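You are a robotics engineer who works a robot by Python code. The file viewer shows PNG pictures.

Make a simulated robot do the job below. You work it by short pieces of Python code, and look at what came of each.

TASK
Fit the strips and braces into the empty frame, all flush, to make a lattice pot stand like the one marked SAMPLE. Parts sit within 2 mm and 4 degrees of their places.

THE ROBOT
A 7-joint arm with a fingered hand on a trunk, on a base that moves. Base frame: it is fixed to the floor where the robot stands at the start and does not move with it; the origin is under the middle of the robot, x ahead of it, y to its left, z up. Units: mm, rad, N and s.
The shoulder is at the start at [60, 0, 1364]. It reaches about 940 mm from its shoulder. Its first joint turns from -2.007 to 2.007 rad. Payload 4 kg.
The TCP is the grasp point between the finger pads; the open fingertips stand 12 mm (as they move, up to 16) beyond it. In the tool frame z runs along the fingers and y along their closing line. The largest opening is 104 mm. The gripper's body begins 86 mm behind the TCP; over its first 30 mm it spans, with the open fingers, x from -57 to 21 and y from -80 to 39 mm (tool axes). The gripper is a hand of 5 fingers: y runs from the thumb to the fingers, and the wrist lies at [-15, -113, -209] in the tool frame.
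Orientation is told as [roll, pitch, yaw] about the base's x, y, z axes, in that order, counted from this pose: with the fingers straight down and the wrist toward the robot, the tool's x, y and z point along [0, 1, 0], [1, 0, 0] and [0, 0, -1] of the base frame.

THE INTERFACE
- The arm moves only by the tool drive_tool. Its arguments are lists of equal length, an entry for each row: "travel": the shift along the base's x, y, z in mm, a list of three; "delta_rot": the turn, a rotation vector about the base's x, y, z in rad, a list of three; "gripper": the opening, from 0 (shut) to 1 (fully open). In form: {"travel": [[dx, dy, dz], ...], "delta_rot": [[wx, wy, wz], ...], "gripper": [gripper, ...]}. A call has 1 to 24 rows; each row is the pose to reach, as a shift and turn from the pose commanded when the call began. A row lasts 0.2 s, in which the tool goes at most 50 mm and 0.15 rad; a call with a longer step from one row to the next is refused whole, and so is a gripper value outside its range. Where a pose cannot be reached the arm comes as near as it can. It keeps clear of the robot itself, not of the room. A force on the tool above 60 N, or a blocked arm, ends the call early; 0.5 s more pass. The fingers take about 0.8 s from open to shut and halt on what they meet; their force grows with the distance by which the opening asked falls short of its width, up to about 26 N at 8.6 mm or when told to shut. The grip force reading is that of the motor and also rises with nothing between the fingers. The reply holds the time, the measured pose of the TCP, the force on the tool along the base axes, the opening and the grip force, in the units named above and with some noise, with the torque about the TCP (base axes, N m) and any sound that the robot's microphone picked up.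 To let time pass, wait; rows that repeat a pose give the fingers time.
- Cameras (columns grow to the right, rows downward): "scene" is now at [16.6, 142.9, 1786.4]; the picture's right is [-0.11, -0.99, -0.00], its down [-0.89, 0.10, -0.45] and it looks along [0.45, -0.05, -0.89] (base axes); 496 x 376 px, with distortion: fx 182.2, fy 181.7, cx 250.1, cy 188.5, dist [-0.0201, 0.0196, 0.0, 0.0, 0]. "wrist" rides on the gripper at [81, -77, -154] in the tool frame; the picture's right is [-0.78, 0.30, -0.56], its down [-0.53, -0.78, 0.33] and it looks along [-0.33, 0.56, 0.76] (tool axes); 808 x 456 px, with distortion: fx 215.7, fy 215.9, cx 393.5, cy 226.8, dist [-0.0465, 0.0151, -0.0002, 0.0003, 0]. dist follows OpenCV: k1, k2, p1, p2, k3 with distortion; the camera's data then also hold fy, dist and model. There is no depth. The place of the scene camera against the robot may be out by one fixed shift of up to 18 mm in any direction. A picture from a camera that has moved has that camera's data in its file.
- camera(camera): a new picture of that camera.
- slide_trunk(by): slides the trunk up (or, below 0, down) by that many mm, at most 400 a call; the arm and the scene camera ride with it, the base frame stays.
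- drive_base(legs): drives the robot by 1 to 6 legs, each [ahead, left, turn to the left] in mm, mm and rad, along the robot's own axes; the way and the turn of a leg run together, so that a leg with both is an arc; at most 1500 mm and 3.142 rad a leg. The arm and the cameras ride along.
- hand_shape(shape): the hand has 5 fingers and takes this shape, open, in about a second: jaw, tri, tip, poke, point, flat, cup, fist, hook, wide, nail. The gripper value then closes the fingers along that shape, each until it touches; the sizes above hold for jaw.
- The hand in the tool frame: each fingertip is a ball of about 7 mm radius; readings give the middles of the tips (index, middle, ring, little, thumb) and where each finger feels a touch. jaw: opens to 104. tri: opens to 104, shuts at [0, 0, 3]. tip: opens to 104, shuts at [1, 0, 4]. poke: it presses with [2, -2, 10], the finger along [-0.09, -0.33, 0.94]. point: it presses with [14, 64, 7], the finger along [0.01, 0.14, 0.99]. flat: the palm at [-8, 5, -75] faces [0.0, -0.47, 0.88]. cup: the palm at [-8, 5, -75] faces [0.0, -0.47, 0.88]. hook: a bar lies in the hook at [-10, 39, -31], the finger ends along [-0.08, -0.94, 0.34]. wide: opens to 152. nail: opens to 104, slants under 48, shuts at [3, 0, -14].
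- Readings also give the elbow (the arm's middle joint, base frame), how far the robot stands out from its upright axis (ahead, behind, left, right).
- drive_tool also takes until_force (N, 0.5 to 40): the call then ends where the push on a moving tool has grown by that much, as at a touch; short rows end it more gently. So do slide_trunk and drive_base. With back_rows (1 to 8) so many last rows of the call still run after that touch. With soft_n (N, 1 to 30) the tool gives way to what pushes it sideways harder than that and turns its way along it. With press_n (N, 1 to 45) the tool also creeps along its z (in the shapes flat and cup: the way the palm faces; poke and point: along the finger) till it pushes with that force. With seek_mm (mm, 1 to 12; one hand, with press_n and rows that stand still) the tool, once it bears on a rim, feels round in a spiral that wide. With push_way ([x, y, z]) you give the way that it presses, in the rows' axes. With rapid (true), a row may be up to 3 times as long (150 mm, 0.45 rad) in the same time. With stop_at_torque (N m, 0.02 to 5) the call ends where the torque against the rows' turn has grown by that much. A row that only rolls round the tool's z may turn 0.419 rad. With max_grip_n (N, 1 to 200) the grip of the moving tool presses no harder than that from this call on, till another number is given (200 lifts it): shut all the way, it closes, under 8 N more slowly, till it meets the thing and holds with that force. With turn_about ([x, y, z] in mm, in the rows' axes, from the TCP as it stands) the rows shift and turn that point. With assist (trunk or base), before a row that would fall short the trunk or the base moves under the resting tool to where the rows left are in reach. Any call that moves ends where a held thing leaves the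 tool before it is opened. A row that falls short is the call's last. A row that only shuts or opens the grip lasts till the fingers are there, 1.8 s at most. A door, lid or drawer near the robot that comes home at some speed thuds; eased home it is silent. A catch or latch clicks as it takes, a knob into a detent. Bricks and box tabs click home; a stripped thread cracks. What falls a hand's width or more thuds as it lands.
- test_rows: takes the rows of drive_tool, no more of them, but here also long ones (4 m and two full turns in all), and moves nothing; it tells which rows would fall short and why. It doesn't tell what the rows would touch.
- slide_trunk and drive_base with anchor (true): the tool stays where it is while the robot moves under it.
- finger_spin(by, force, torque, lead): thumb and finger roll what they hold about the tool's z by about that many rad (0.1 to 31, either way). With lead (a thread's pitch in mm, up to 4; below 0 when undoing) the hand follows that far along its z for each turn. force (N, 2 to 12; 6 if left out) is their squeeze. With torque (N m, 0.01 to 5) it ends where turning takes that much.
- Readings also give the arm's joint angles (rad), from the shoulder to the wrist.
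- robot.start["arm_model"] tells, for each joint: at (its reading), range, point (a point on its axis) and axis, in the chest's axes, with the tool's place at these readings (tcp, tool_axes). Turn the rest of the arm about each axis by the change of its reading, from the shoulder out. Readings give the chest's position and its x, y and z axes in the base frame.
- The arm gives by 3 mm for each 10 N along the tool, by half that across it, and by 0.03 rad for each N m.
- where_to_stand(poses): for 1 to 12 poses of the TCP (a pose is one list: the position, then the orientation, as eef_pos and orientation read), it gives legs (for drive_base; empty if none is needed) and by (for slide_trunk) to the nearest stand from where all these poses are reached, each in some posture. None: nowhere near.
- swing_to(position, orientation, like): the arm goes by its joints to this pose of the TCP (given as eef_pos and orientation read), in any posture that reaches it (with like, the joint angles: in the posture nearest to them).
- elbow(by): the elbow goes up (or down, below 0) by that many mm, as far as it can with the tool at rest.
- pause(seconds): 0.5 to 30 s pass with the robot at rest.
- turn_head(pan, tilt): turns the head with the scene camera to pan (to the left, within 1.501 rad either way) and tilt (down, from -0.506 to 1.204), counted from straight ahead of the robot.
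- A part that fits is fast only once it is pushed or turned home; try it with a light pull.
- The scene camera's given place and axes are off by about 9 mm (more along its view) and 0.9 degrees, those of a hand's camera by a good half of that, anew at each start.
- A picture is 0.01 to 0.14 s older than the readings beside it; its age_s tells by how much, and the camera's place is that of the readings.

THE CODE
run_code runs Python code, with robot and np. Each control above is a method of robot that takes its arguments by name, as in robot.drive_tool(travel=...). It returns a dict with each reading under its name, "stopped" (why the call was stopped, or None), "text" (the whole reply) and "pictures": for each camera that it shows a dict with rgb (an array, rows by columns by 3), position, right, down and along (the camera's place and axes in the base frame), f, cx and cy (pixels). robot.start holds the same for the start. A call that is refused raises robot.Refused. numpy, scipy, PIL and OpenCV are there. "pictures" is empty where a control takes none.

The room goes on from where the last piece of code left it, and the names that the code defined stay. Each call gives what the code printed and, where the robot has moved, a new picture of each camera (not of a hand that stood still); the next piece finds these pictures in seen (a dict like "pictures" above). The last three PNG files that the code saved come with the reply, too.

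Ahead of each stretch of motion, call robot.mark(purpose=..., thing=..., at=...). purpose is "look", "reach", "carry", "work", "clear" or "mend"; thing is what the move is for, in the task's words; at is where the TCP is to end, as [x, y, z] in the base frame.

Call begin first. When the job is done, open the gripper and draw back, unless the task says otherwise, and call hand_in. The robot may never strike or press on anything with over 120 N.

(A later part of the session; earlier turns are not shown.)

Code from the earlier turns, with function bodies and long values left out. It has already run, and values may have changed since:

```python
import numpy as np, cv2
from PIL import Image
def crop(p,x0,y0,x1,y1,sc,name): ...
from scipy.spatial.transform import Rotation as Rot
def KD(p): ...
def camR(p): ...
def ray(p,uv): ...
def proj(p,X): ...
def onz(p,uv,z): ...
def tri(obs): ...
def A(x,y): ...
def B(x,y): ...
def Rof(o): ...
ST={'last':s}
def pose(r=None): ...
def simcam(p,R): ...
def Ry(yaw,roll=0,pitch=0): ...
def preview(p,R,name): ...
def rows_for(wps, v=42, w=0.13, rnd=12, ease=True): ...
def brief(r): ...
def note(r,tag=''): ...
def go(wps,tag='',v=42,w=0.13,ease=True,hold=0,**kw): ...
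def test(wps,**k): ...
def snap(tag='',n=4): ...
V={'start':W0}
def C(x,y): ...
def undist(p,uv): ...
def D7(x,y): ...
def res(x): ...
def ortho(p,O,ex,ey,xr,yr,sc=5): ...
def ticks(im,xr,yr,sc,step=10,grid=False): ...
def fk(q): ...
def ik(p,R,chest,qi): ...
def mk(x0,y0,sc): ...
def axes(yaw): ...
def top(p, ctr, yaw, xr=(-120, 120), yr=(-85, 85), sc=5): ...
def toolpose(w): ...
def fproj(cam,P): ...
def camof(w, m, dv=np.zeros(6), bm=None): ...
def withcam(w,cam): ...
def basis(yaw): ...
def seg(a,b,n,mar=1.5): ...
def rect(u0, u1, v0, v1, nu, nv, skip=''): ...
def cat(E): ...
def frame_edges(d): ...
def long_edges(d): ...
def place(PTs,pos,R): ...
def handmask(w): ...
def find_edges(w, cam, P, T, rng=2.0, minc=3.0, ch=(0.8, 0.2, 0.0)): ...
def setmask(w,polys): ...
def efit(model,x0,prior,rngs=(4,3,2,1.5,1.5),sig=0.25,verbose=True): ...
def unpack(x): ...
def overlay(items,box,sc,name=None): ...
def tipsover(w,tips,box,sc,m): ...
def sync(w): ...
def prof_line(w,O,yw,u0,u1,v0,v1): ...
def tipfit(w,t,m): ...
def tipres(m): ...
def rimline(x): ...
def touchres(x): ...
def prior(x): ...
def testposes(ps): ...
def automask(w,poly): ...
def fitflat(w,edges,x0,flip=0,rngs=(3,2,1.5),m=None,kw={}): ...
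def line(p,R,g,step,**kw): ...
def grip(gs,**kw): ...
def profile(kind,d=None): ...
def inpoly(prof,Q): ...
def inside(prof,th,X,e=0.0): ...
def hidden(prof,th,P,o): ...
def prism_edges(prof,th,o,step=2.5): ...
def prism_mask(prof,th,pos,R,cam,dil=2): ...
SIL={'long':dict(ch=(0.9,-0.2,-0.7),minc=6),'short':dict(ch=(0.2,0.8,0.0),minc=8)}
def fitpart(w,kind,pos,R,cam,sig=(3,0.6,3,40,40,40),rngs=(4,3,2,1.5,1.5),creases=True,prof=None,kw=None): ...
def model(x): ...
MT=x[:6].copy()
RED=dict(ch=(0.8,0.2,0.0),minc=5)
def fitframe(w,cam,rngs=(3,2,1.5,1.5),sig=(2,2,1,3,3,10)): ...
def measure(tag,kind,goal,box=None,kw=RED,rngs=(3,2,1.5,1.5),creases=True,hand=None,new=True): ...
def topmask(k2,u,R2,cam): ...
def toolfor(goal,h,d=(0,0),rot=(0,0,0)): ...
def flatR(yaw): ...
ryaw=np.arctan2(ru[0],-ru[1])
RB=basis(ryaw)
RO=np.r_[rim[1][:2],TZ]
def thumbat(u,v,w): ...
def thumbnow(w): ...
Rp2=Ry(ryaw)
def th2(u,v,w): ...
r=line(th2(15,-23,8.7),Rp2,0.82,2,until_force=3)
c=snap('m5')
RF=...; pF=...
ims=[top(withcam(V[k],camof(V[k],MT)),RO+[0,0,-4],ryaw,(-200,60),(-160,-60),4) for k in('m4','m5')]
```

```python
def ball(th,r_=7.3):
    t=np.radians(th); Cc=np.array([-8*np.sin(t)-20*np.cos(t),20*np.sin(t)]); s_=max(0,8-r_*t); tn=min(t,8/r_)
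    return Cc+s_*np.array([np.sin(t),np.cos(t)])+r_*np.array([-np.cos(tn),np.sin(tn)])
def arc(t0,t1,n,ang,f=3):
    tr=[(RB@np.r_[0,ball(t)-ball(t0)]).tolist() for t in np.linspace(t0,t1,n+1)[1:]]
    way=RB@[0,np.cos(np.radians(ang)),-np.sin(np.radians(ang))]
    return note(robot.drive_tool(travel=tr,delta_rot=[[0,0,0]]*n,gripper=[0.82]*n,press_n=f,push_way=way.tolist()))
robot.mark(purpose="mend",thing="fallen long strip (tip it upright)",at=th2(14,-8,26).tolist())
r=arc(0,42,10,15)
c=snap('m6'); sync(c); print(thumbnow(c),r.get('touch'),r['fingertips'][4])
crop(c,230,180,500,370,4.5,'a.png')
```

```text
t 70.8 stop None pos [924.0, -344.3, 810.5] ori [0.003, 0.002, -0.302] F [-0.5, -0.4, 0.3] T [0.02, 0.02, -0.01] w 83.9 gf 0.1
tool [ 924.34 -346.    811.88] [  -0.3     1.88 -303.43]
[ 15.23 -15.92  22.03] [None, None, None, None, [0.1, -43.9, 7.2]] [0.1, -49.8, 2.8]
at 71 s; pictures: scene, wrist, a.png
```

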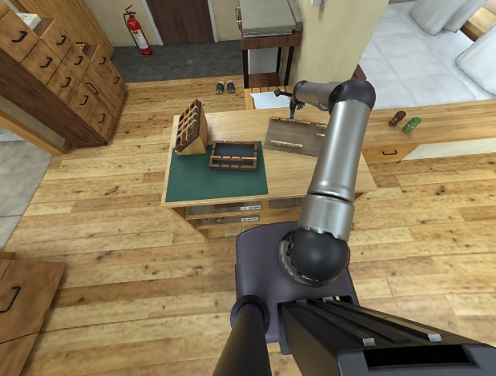

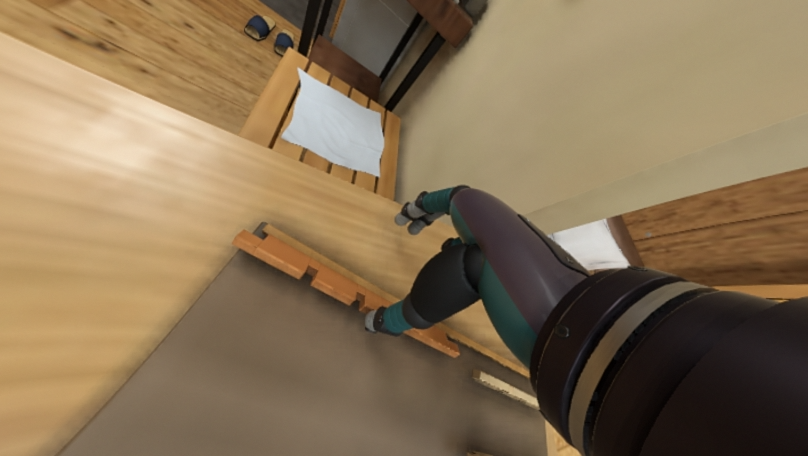

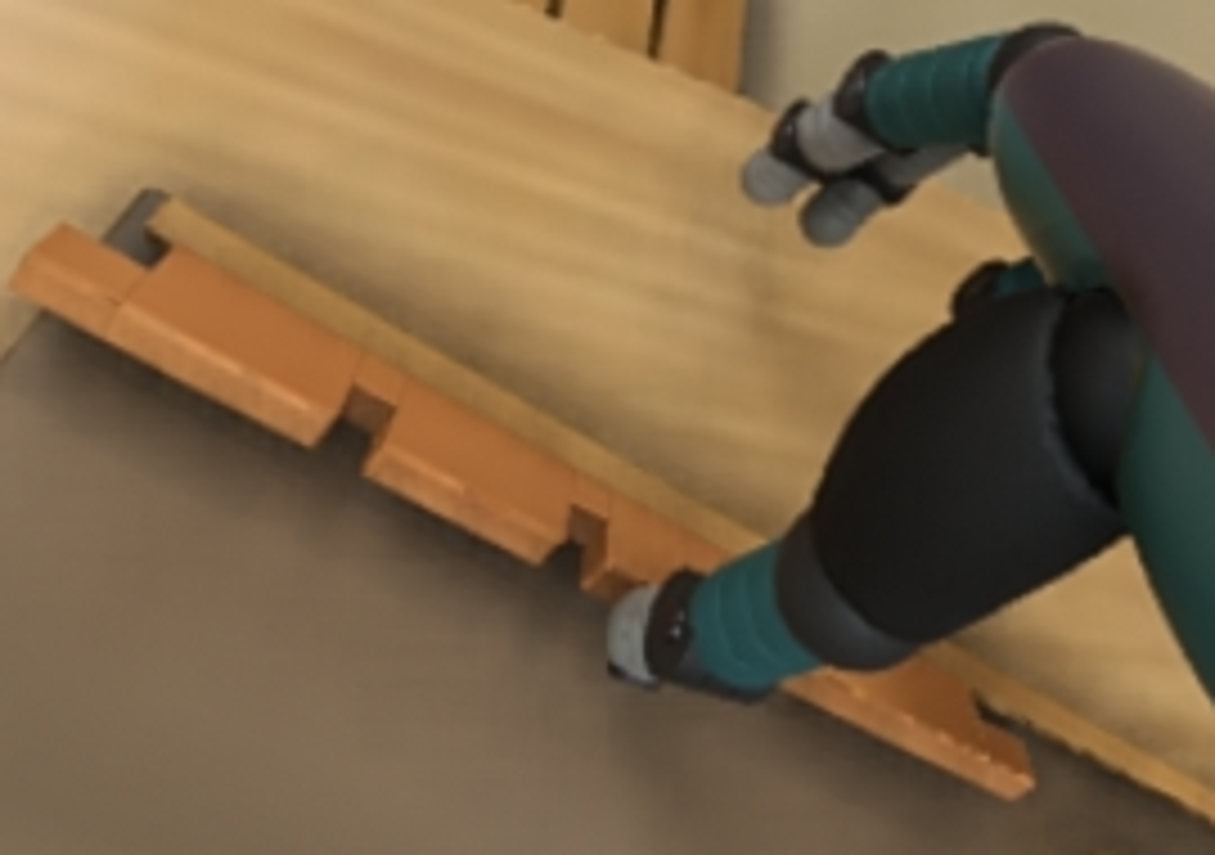

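```python
print(r['text'])
hm=[[(388,236),(398,208),(462,180),(520,200),(808,280),(808,456),(540,456),(520,360),(482,305),(440,330),(400,342),(362,338),(362,310),(402,298),(420,256),(405,250)]]
def pivotfit(c,th,off=3.5):
    setmask(c,hm); t=np.radians(th)
    pg=RO+RB@[7,off-4*np.sin(t)-20*np.cos(t),20*np.sin(t)+4*np.cos(t)]
    Rg=RB@Rot.from_rotvec([np.pi/2-t,0,0]).as_matrix()
    pF,RF,items=fitpart(c,'long',pg,Rg,camof(c,MT),sig=(5,4,4,300,30,30),kw=SIL['long'],creases=False,rngs=(5,4,3,2,1.5))
    Rr=RB.T@RF; print('top',RB.T@(pF-RO),'angle',np.degrees(np.arctan2(Rr[2,2],-Rr[1,2])),'A',RB.T@(pF+RF@[0,-4,-20]-RO),'B',RB.T@(pF+RF@[0,4,-20]-RO))
    overlay(items,(225,200,480,370),5,'a.png')
    Image.fromarray(top(withcam(c,camof(c,MT)),RO+[0,0,6],ryaw,(-115,45),(-16,30),7)).save('b.png')
pivotfit(c,42,5)
```

```text
time_s: 70.8
eef_pos: [924.0, -344.3, 810.5]
orientation: [0.003, 0.002, -0.302]
wrist_force: [-0.5, -0.4, 0.3]
ft_torque: [0.02, 0.02, -0.01]
gripper_width: 83.9
grip_force: 0.1
shape: tri
fingertips: [[8.6, 49.0, 4.2], [-9.3, 49.3, 4.2], [-24.0, -6.8, -54.7], [-35.9, -8.6, -62.3], [0.1, -49.8, 2.8]]
touch: [-, -, -, -, [0.1, -43.9, 7.2]]
joint angles: [0.401, 1.302, 0.456, 0.906, 2.175, -0.443, -2.475]
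elbow: [508.4, -329.4, 1201.2]
joints allow a turn about the tool's z of: [1.047, -0.175]
trunk travel left (down, up): [-690.0, 300.0]
robot x, y, heading: [137.2, -197.9, 0.001]
stands out: [856.0, 276.0, 276.0, 276.0]
chest position: [142.0, -197.2, 1109.6]
chest axes: [[1.0, -0.0033, -0.0022], [0.0033, 1.0, 0.0], [0.0022, -0.0001, 1.0]]
head pan, tilt: [-0.112, 1.105]
edges [(118, 0.1)]
part dx [  0.92   2.42  -1.25  54.09 -12.66  -4.12] sd [0.06 0.1  0.13 4.97 1.53 1.15]
top [ 7.92 -9.99 17.32] angle 38.9021084588919 A [8.17 3.06 1.64] B [8.2  8.08 7.87]
at 71 s; pictures: a.png, b.png
```

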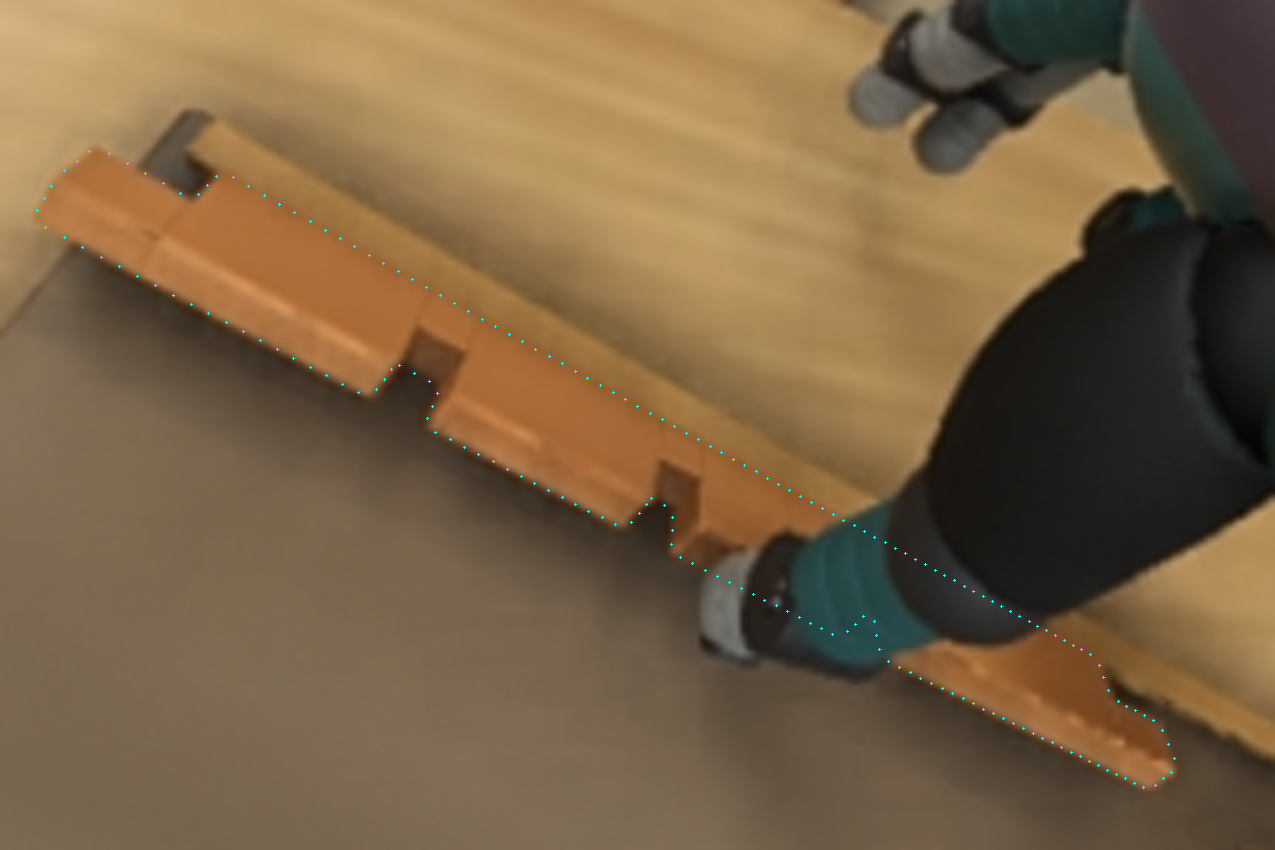

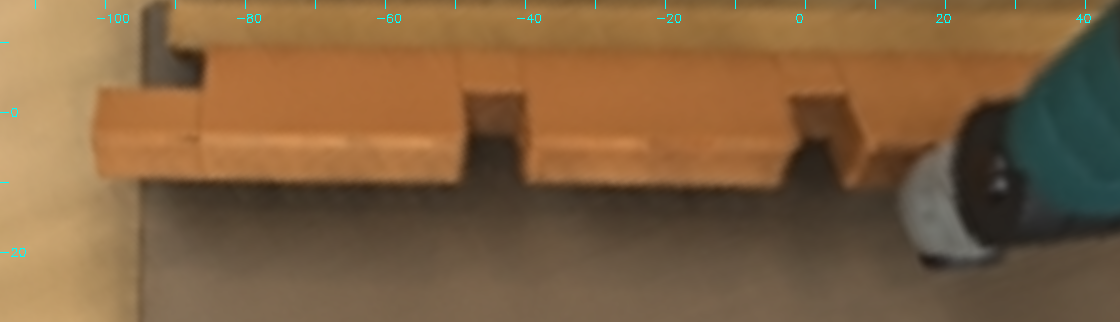

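```python
for k in('preL2','gL2','m2','m4','m5','m6'):
    w=withcam(V[k],camof(V[k],MT)); im=ortho(w,[1000,-200,783],[0,1,0],[1,0,0],(-20,20),(0,40),5).astype(float).mean((1,2))
    print(k,np.abs(im[5:]-im[:-5]).argmax()/5)
ims=[top(withcam(V[k],camof(V[k],MT)),RO+[0,0,-4],ryaw,(-220,60),(-110,10),3.5) for k in('m4','m6')]
Image.fromarray(np.vstack(ims)).save('a.png')
sc_=robot.camera(camera='scene')['pictures']['scene']; crop(sc_,150,90,390,250,5,'b.png')
```

```text
preL2 10.4
gL2 9.0
m2 10.2
m4 8.8
m5 11.0
m6 12.0
at 71 s; pictures: a.png, b.png
```

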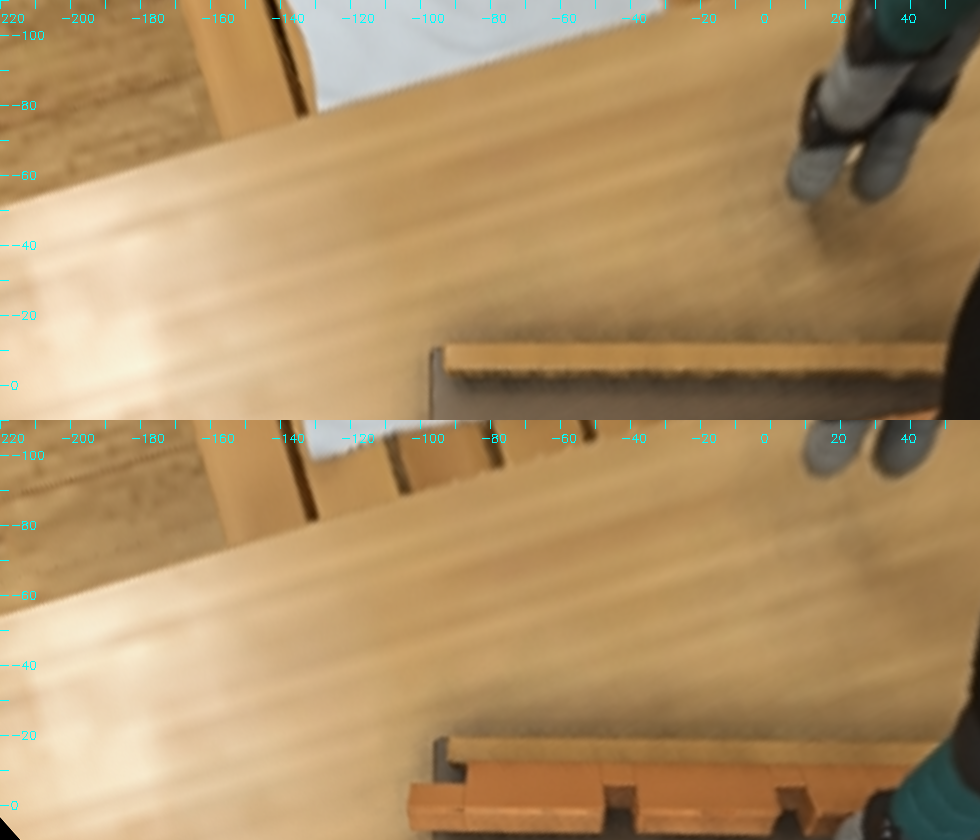

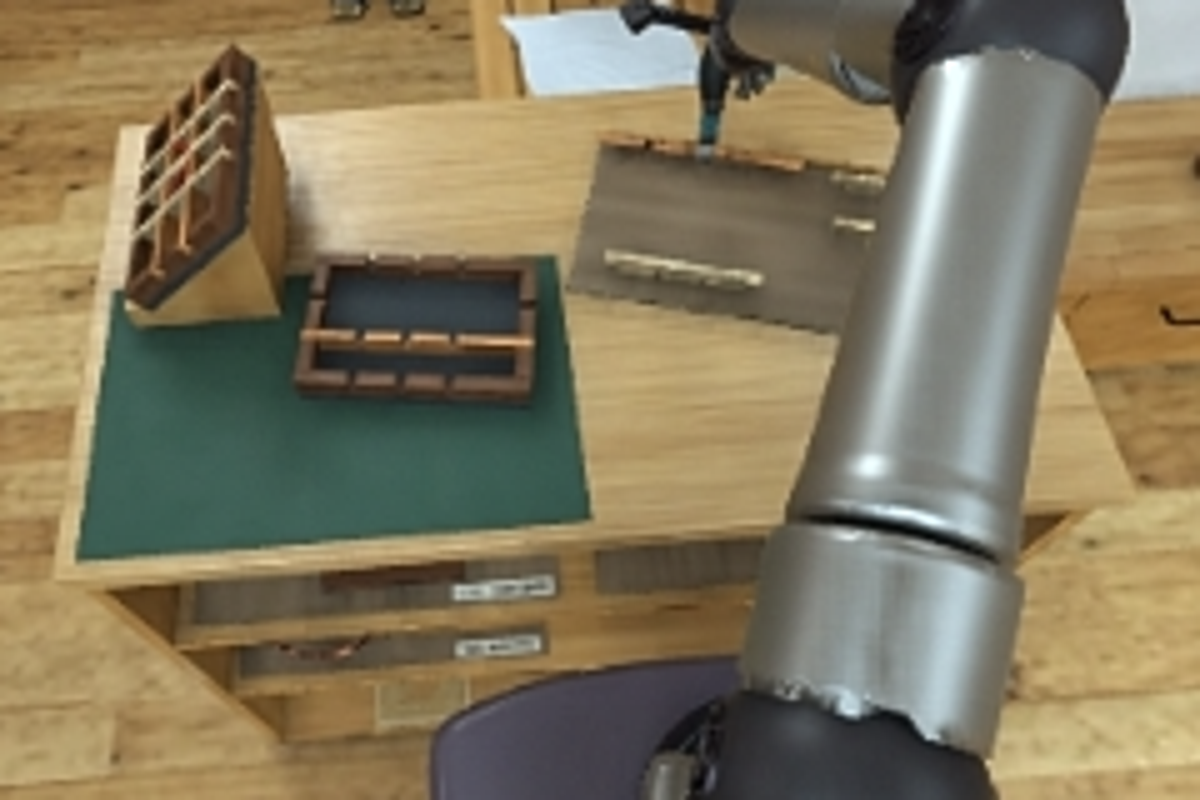

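```python
r=arc(39,90,13,55,f=2)
c=snap('m7'); sync(c); print(thumbnow(c),r.get('touch'),r['fingertips'][4])
crop(c,230,180,500,370,4.5,'c.png')
pivotfit(c,85,8)
```

```text
t 74.0 stop None pos [936.1, -349.3, 820.5] ori [0.0, 0.005, -0.304] F [-2.3, 1.5, 4.6] T [0.02, 0.2, 0.05] w 84.0 gf 0.1
tool [ 937.01 -348.9   820.49] [   1.91    5.57 -303.34]
[13.54 -3.47 31.03] [None, None, None, None, [0.4, -48.4, 8.6]] [0.8, -50.3, 2.6]
edges [(132, 0.1)]
part dx [ -0.38  -0.9    5.    82.69  -7.88 -10.88] sd [0.2  0.08 0.46 2.61 5.85 0.53]
top [ 6.62  0.94 25.18] angle 80.26456030205921 A [6.75 0.38 4.79] B [6.83 8.27 6.14]
at 74 s; pictures: scene, wrist, c.png, a.png, b.png
```

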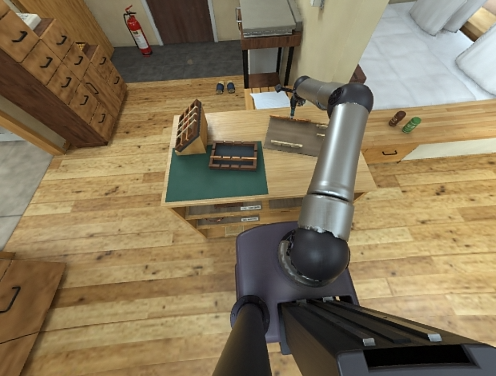

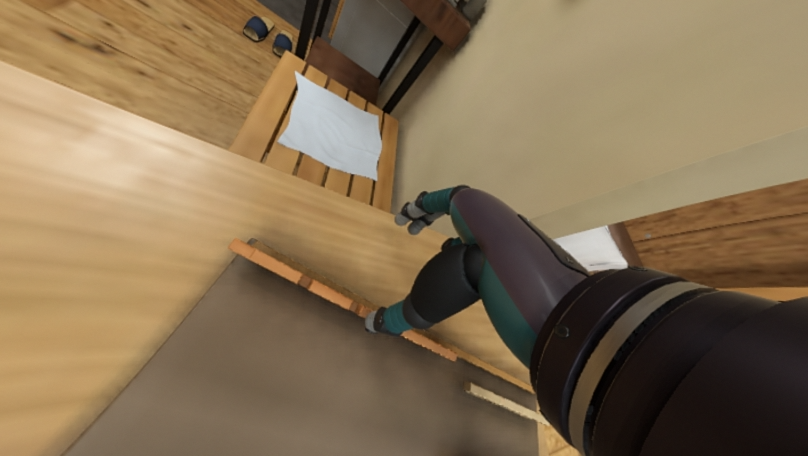

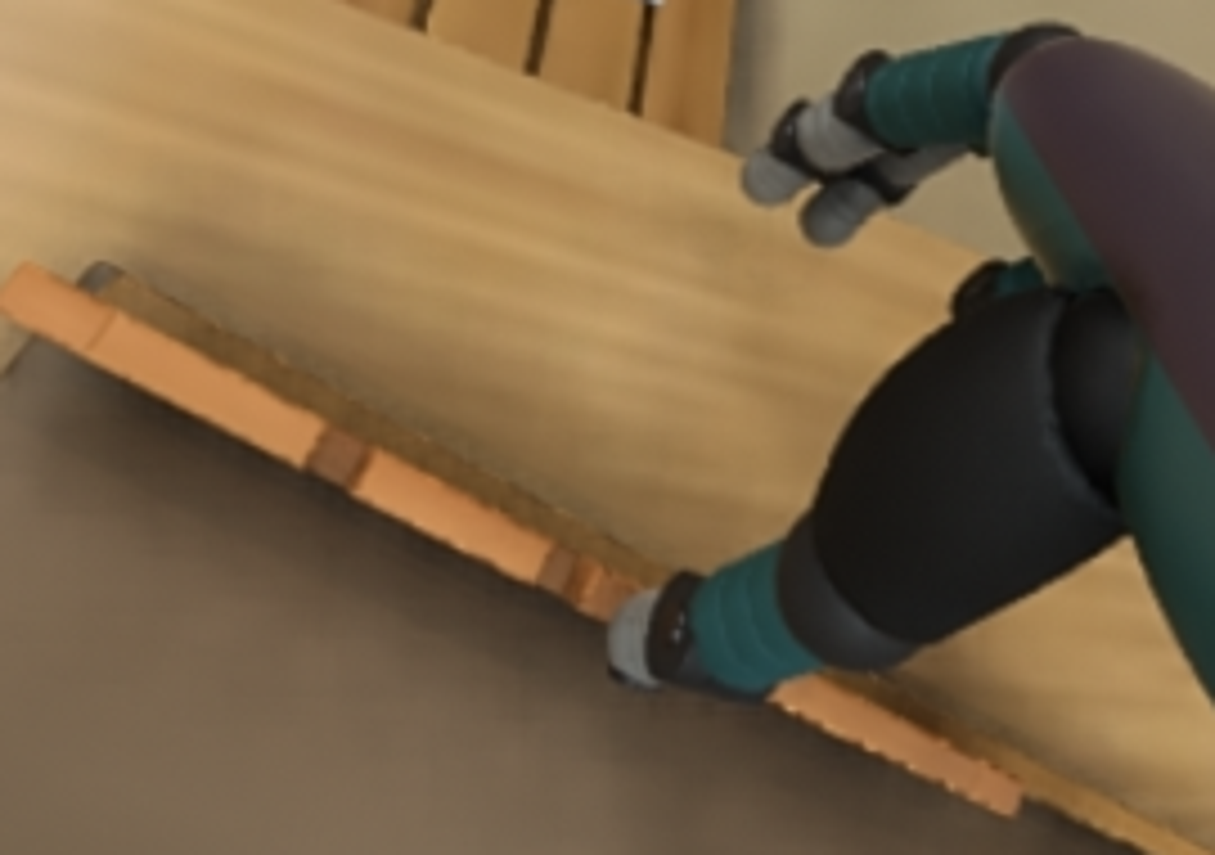

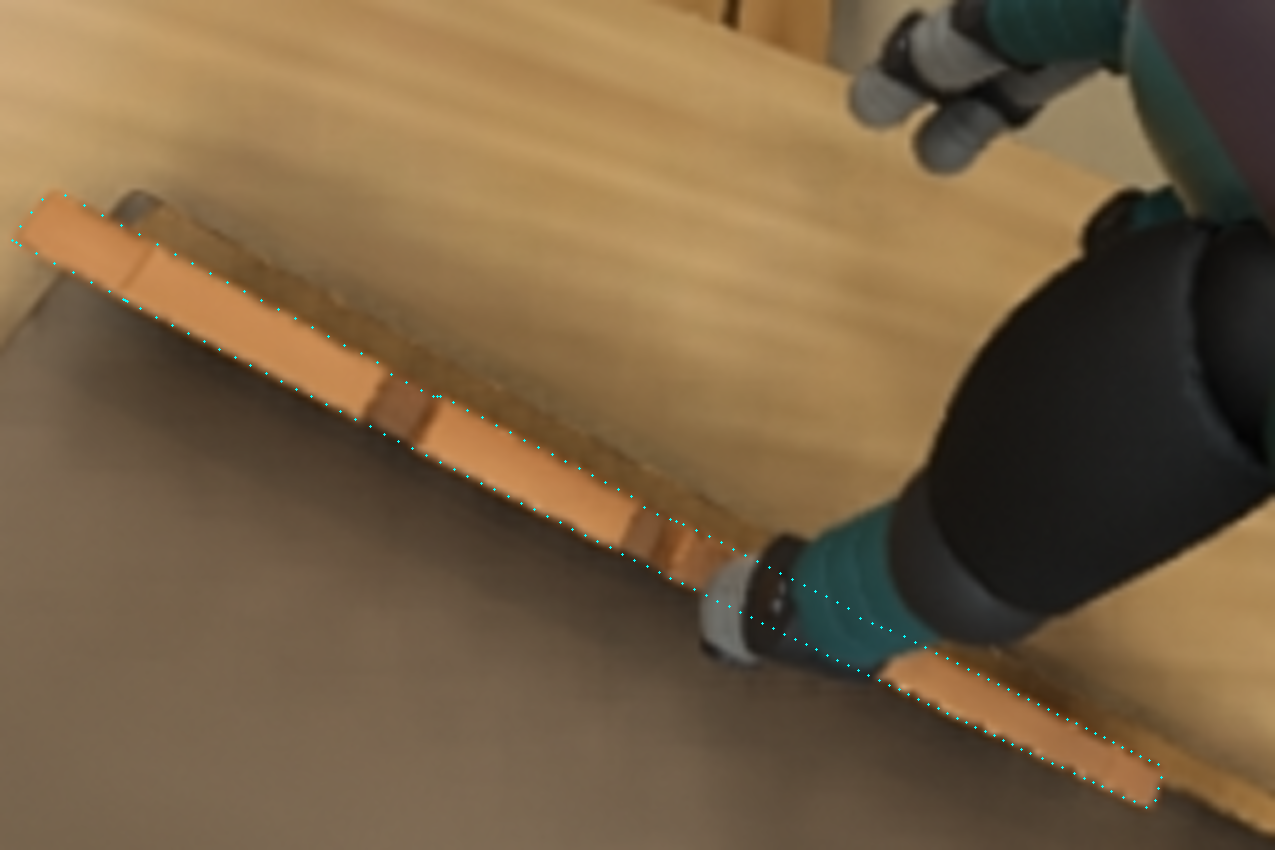

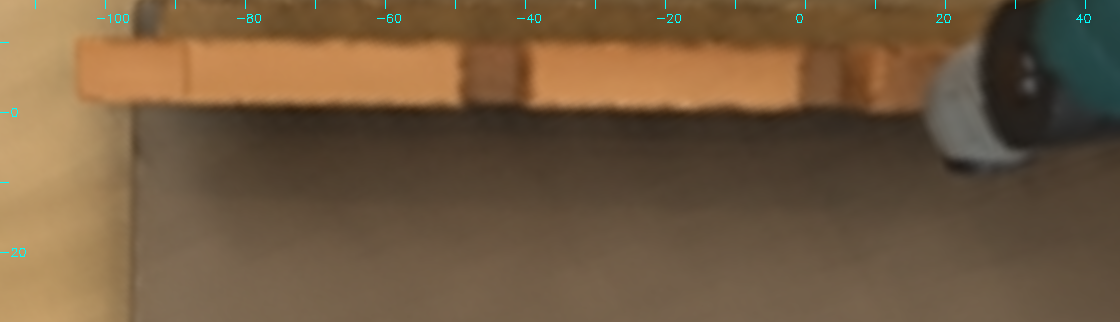

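```python
ims=[top(withcam(V[k],camof(V[k],MT)),RO+[0,0,0],ryaw,(-115,310),(-30,70),3.2) for k in('preL2','m5','m7')]
Image.fromarray(np.vstack(ims)).save('a.png')
ims=[top(withcam(V[k],camof(V[k],MT)),RO+[0,0,6],ryaw,(-115,45),(-26,14),8) for k in('m6','m7')]
Image.fromarray(np.vstack(ims)).save('b.png')
print(RB.T@(camof(V['m7'],MT)[0]-RO))
crop(V['m7'],410,320,545,430,9,'c.png')
```

```text
[-69.62 -33.58 191.08]
at 74 s; pictures: a.png, b.png, c.png
```

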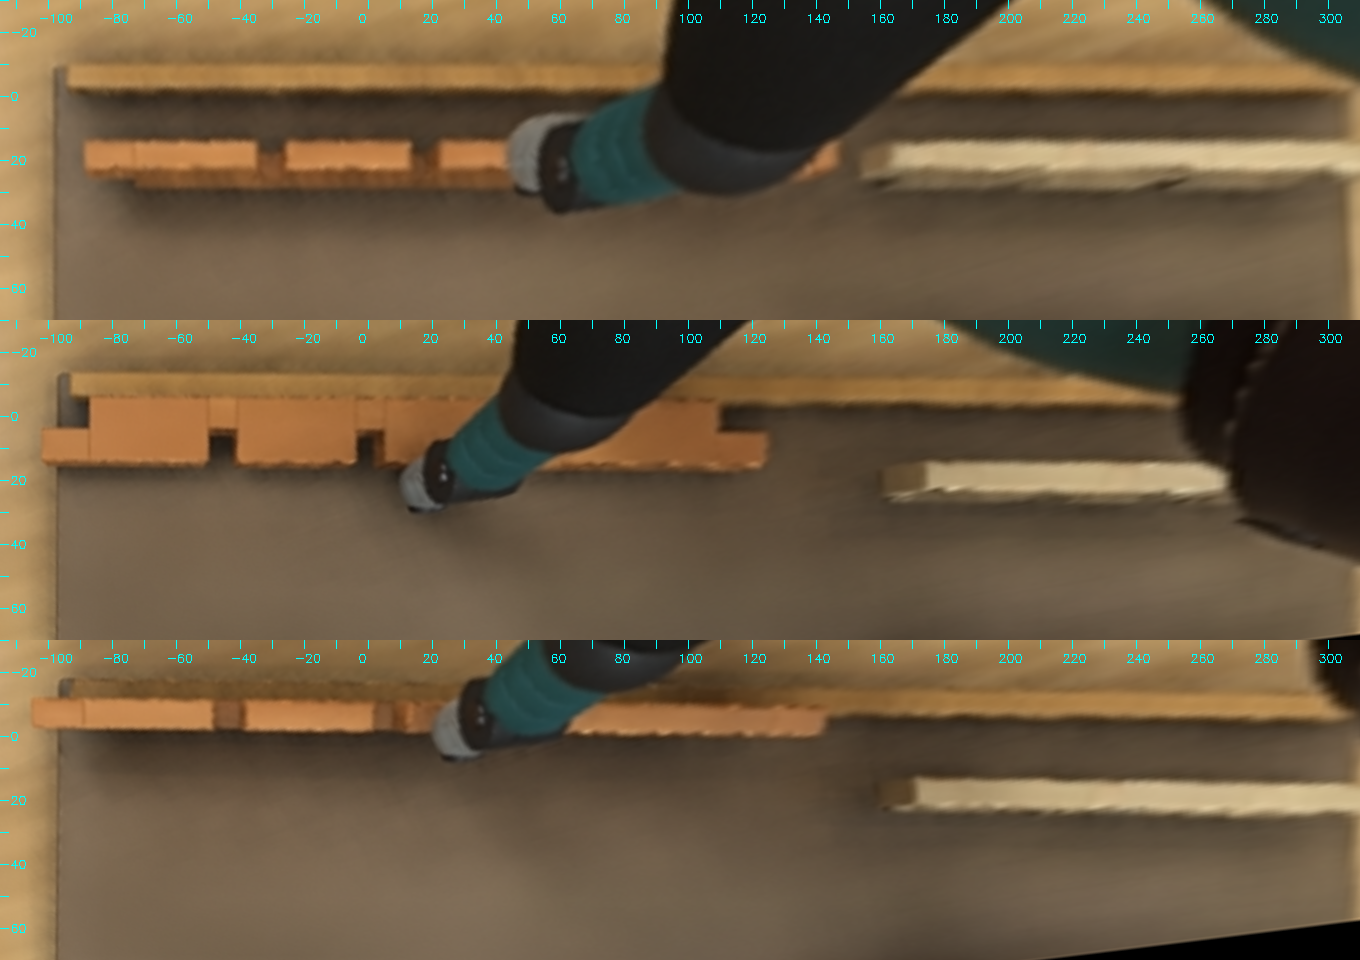

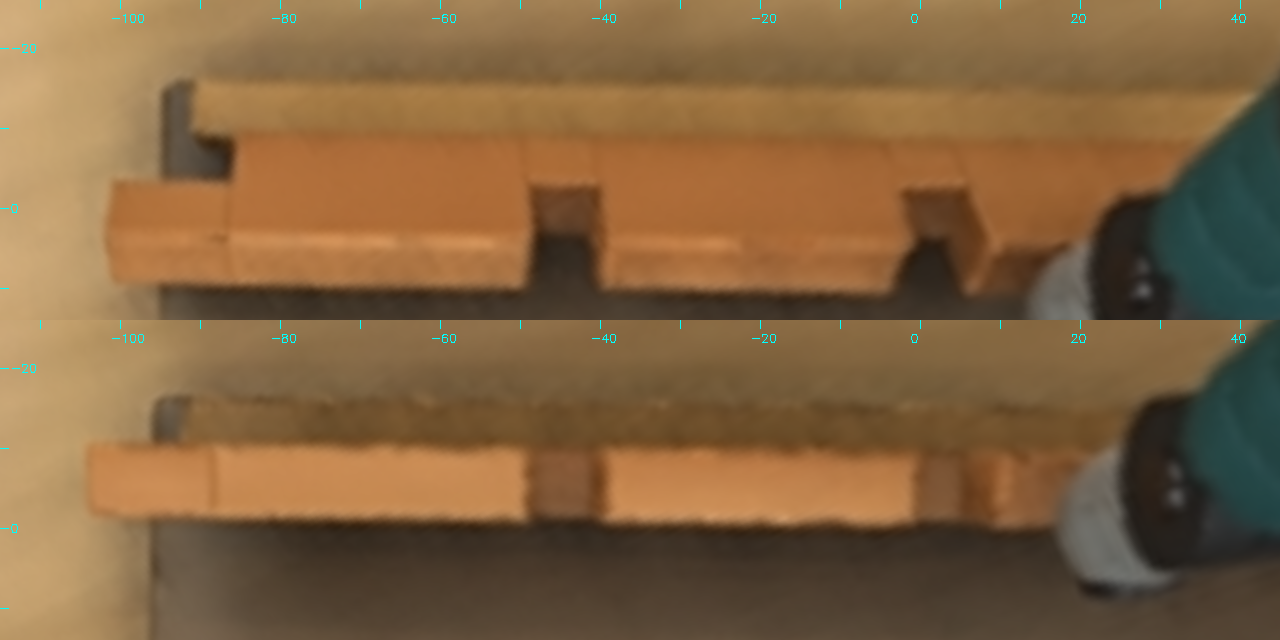

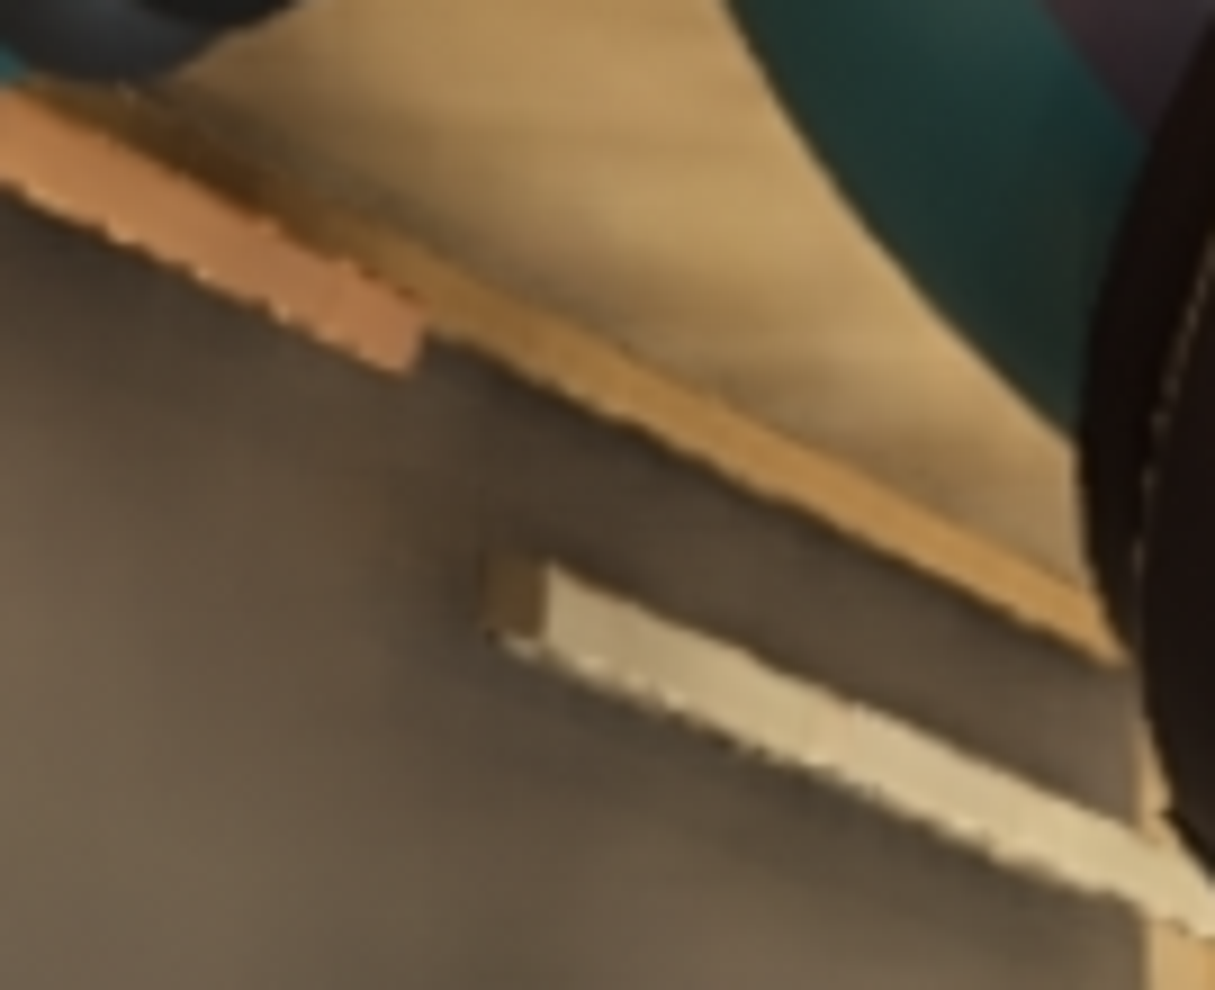

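```python
def drag(pts,f=2.5):
    tr=[(RB@np.array(p)).tolist() for p in pts]; n=len(tr)
    return note(robot.drive_tool(travel=tr,delta_rot=[[0,0,0]]*n,gripper=[0.82]*n,press_n=f,push_way=[0,0,-1]))
robot.mark(purpose="mend",thing="fallen long strip (stand it on the rim)",at=(ST['cp']+RB@[22,9,1.5]).tolist())
pts=[(0,1,.4),(0,2,.8),(0,3,1.1)]+[(1.4*i,3+0.36*i,1.2) for i in range(1,11)]
r=drag(pts)
c=snap('m8'); sync(c); print(thumbnow(c),r.get('touch'),r['fingertips'][4])
def rimview(c):
    Image.fromarray(np.vstack([top(withcam(c,camof(c,MT)),RO+[0,0,z],ryaw,(-110,170),(-30,15),4.8) for z in(6,26)])).save('b.png')
    print('camera',RB.T@(camof(c,MT)[0]-RO))
def perchfit(c,u,v,w=26,th=88):
    setmask(c,hm); Rg=RB@Rot.from_rotvec([np.pi/2-np.radians(th),0,-0.008]).as_matrix()
    pF,RF,items=fitpart(c,'long',RO+RB@[u,v,w],Rg,camof(c,MT),sig=(8,4,4,200,10,30),kw=RED,creases=True,rngs=(5,4,3,2,1.5))
    Rr=RB.T@RF; print('top',RB.T@(pF-RO),'angle',np.degrees(np.arctan2(Rr[2,2],-Rr[1,2])),'A',RB.T@(pF+RF@[0,-4,-20]-RO),'B',RB.T@(pF+RF@[0,4,-20]-RO),'yaw',Rr[1,0])
    overlay(items,(225,200,480,380),5,'a.png'); return pF,RF
tn=thumbnow(c); pF,RF=perchfit(c,tn[0]-6.9,tn[1]+5.5); rimview(c)
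```

```text
t 77.3 stop None pos [938.6, -364.0, 818.9] ori [0.002, 0.0, -0.302] F [0.5, -0.9, -0.8] T [-0.01, -0.02, 0.02] w 85.4 gf 0.0
tool [ 939.44 -364.07  818.22] [   1.48   -0.48 -301.75]
[28.57  3.67 28.84] None [-0.4, -50.0, 2.2]
edges [(134, 0.17), (54, 0.27)]
part dx [ -8.77   2.7  -29.89 165.68  -0.95  -1.37] sd [0.23 0.18 1.01 2.59 8.49 0.83]
top [12.93 12.98 -3.78] angle 78.50830594983323 A [ 12.94  13.04 -24.17] B [ 13.01  20.88 -22.58] yaw -0.009471862801438087
camera [-55.8  -27.84 188.27]
at 77 s; pictures: scene, wrist, a.png, b.png
```

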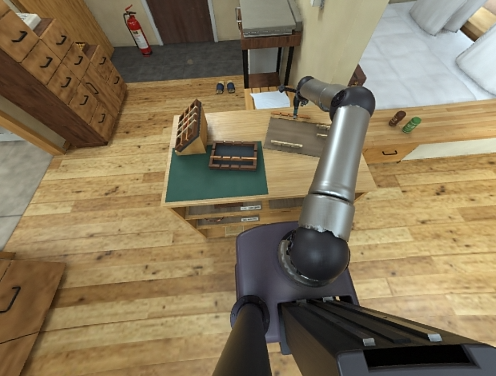

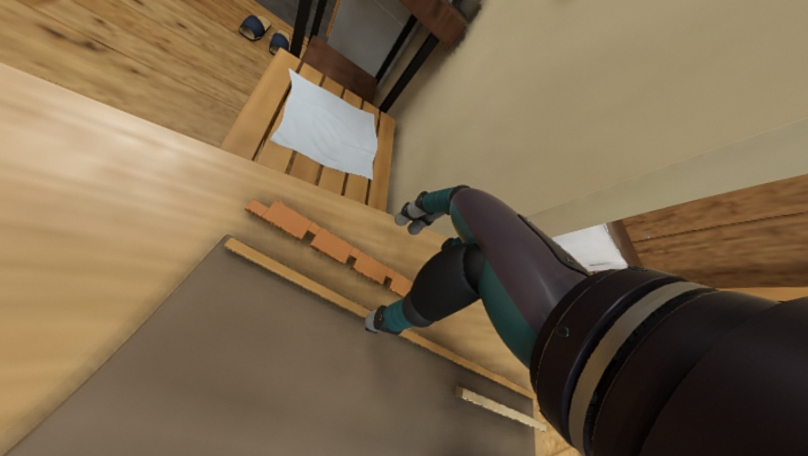

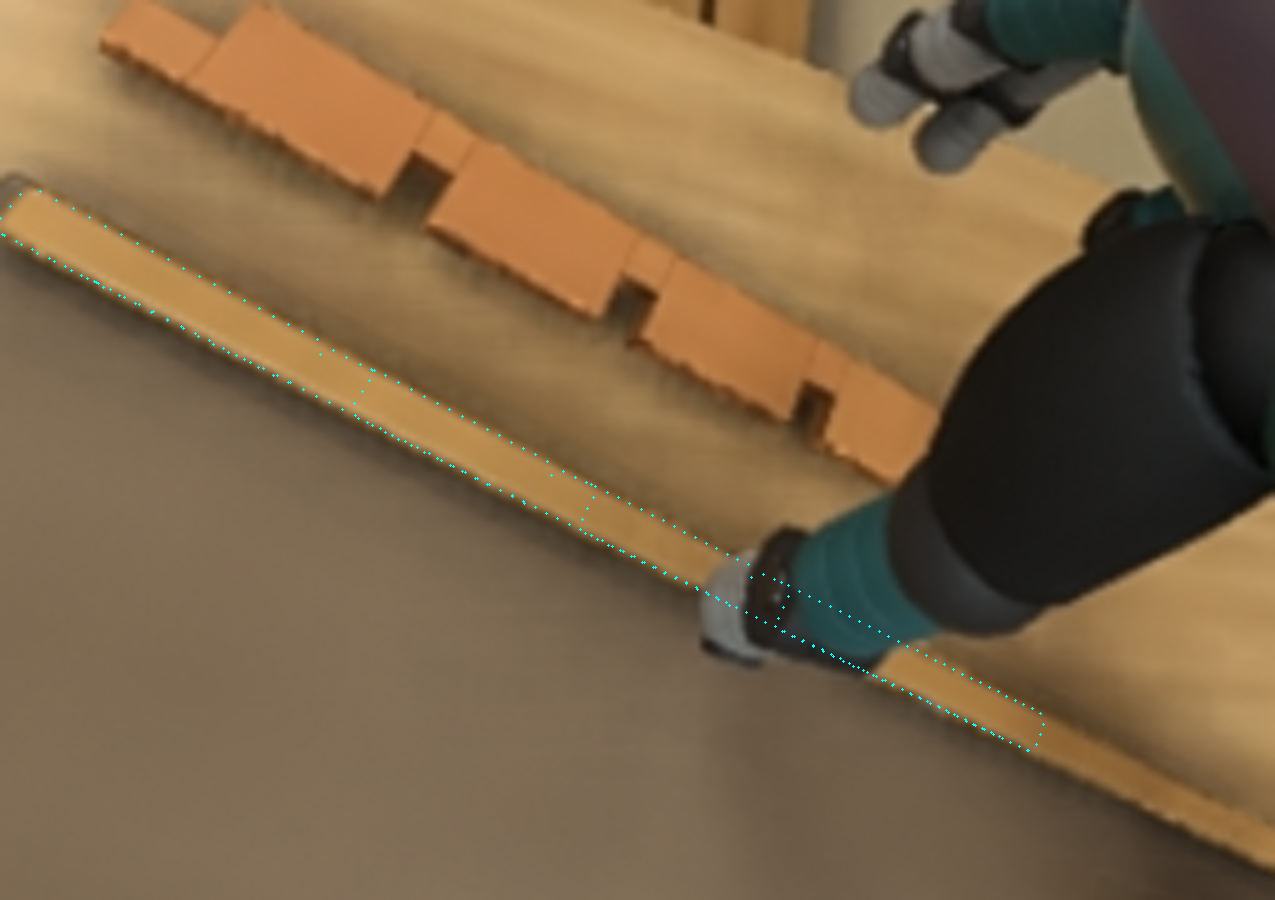

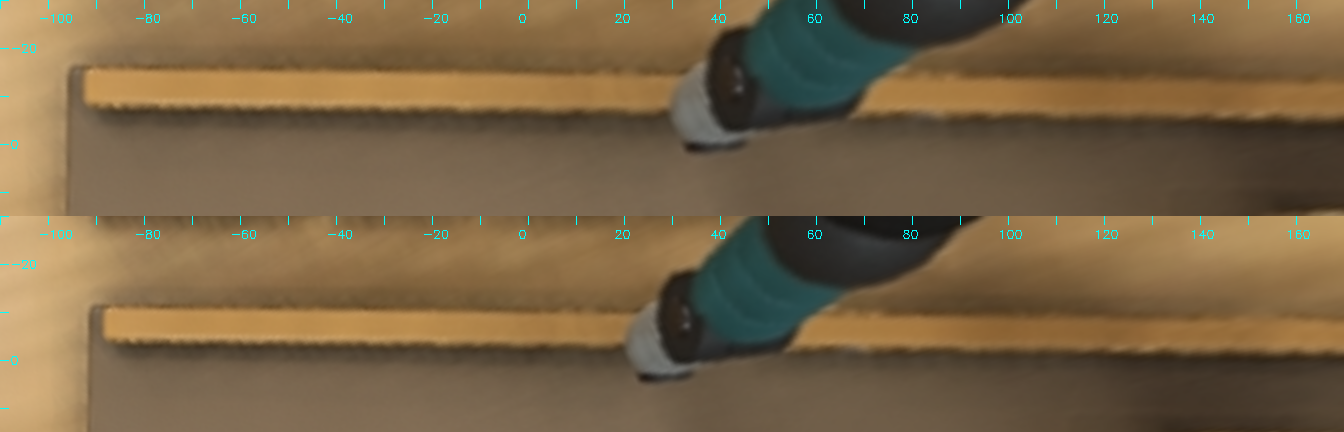

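```python
print(r['text'])
cc=withcam(c,camof(c,MT))
Image.fromarray(top(cc,RO+[0,0,4],ryaw,(-130,170),(-130,30),4.5)).save('b.png')
setmask(c,hm)
pF,RF,items=fitpart(c,'long',RO+RB@[13,39,0],flatR(ryaw),camof(c,MT),sig=(8,1,8,3,100,3),kw=dict(ch=(0.9,-0.9,0),minc=3),creases=False,rngs=(8,6,4,3,2,1.5))
print(RB.T@(pF-RO),RB.T@RF[:,0]); _=overlay(items,(225,180,480,340),5,'a.png')
```

```text
time_s: 77.3
eef_pos: [938.6, -364.0, 818.9]
orientation: [0.002, 0.0, -0.302]
wrist_force: [0.5, -0.9, -0.8]
ft_torque: [-0.01, -0.02, 0.02]
gripper_width: 85.4
grip_force: 0.0
shape: tri
fingertips: [[8.6, 49.0, 4.2], [-9.3, 49.3, 4.2], [-24.0, -6.8, -54.7], [-35.9, -8.6, -62.3], [-0.4, -50.0, 2.2]]
joint angles: [0.429, 1.356, 0.536, 0.787, 2.194, -0.51, -2.595]
elbow: [511.9, -340.0, 1184.2]
joints allow a turn about the tool's z of: [0.873, -0.175]
trunk travel left (down, up): [-690.0, 300.0]
robot x, y, heading: [137.2, -197.9, 0.001]
stands out: [870.0, 276.0, 276.0, 276.0]
chest position: [142.1, -197.3, 1109.6]
chest axes: [[1.0, -0.0033, -0.0023], [0.0033, 1.0, 0.0002], [0.0023, -0.0002, 1.0]]
head pan, tilt: [-0.112, 1.105]
edges [(104, 0.1)]
part dx [-5.66 -2.65 -3.89 -0.74  8.47 -0.55] sd [0.06 0.21 0.11 2.98 1.32 2.49]
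[ 7.34 42.89 -2.65] [ 1.    0.01 -0.  ]
at 77 s; pictures: b.png, a.png
```

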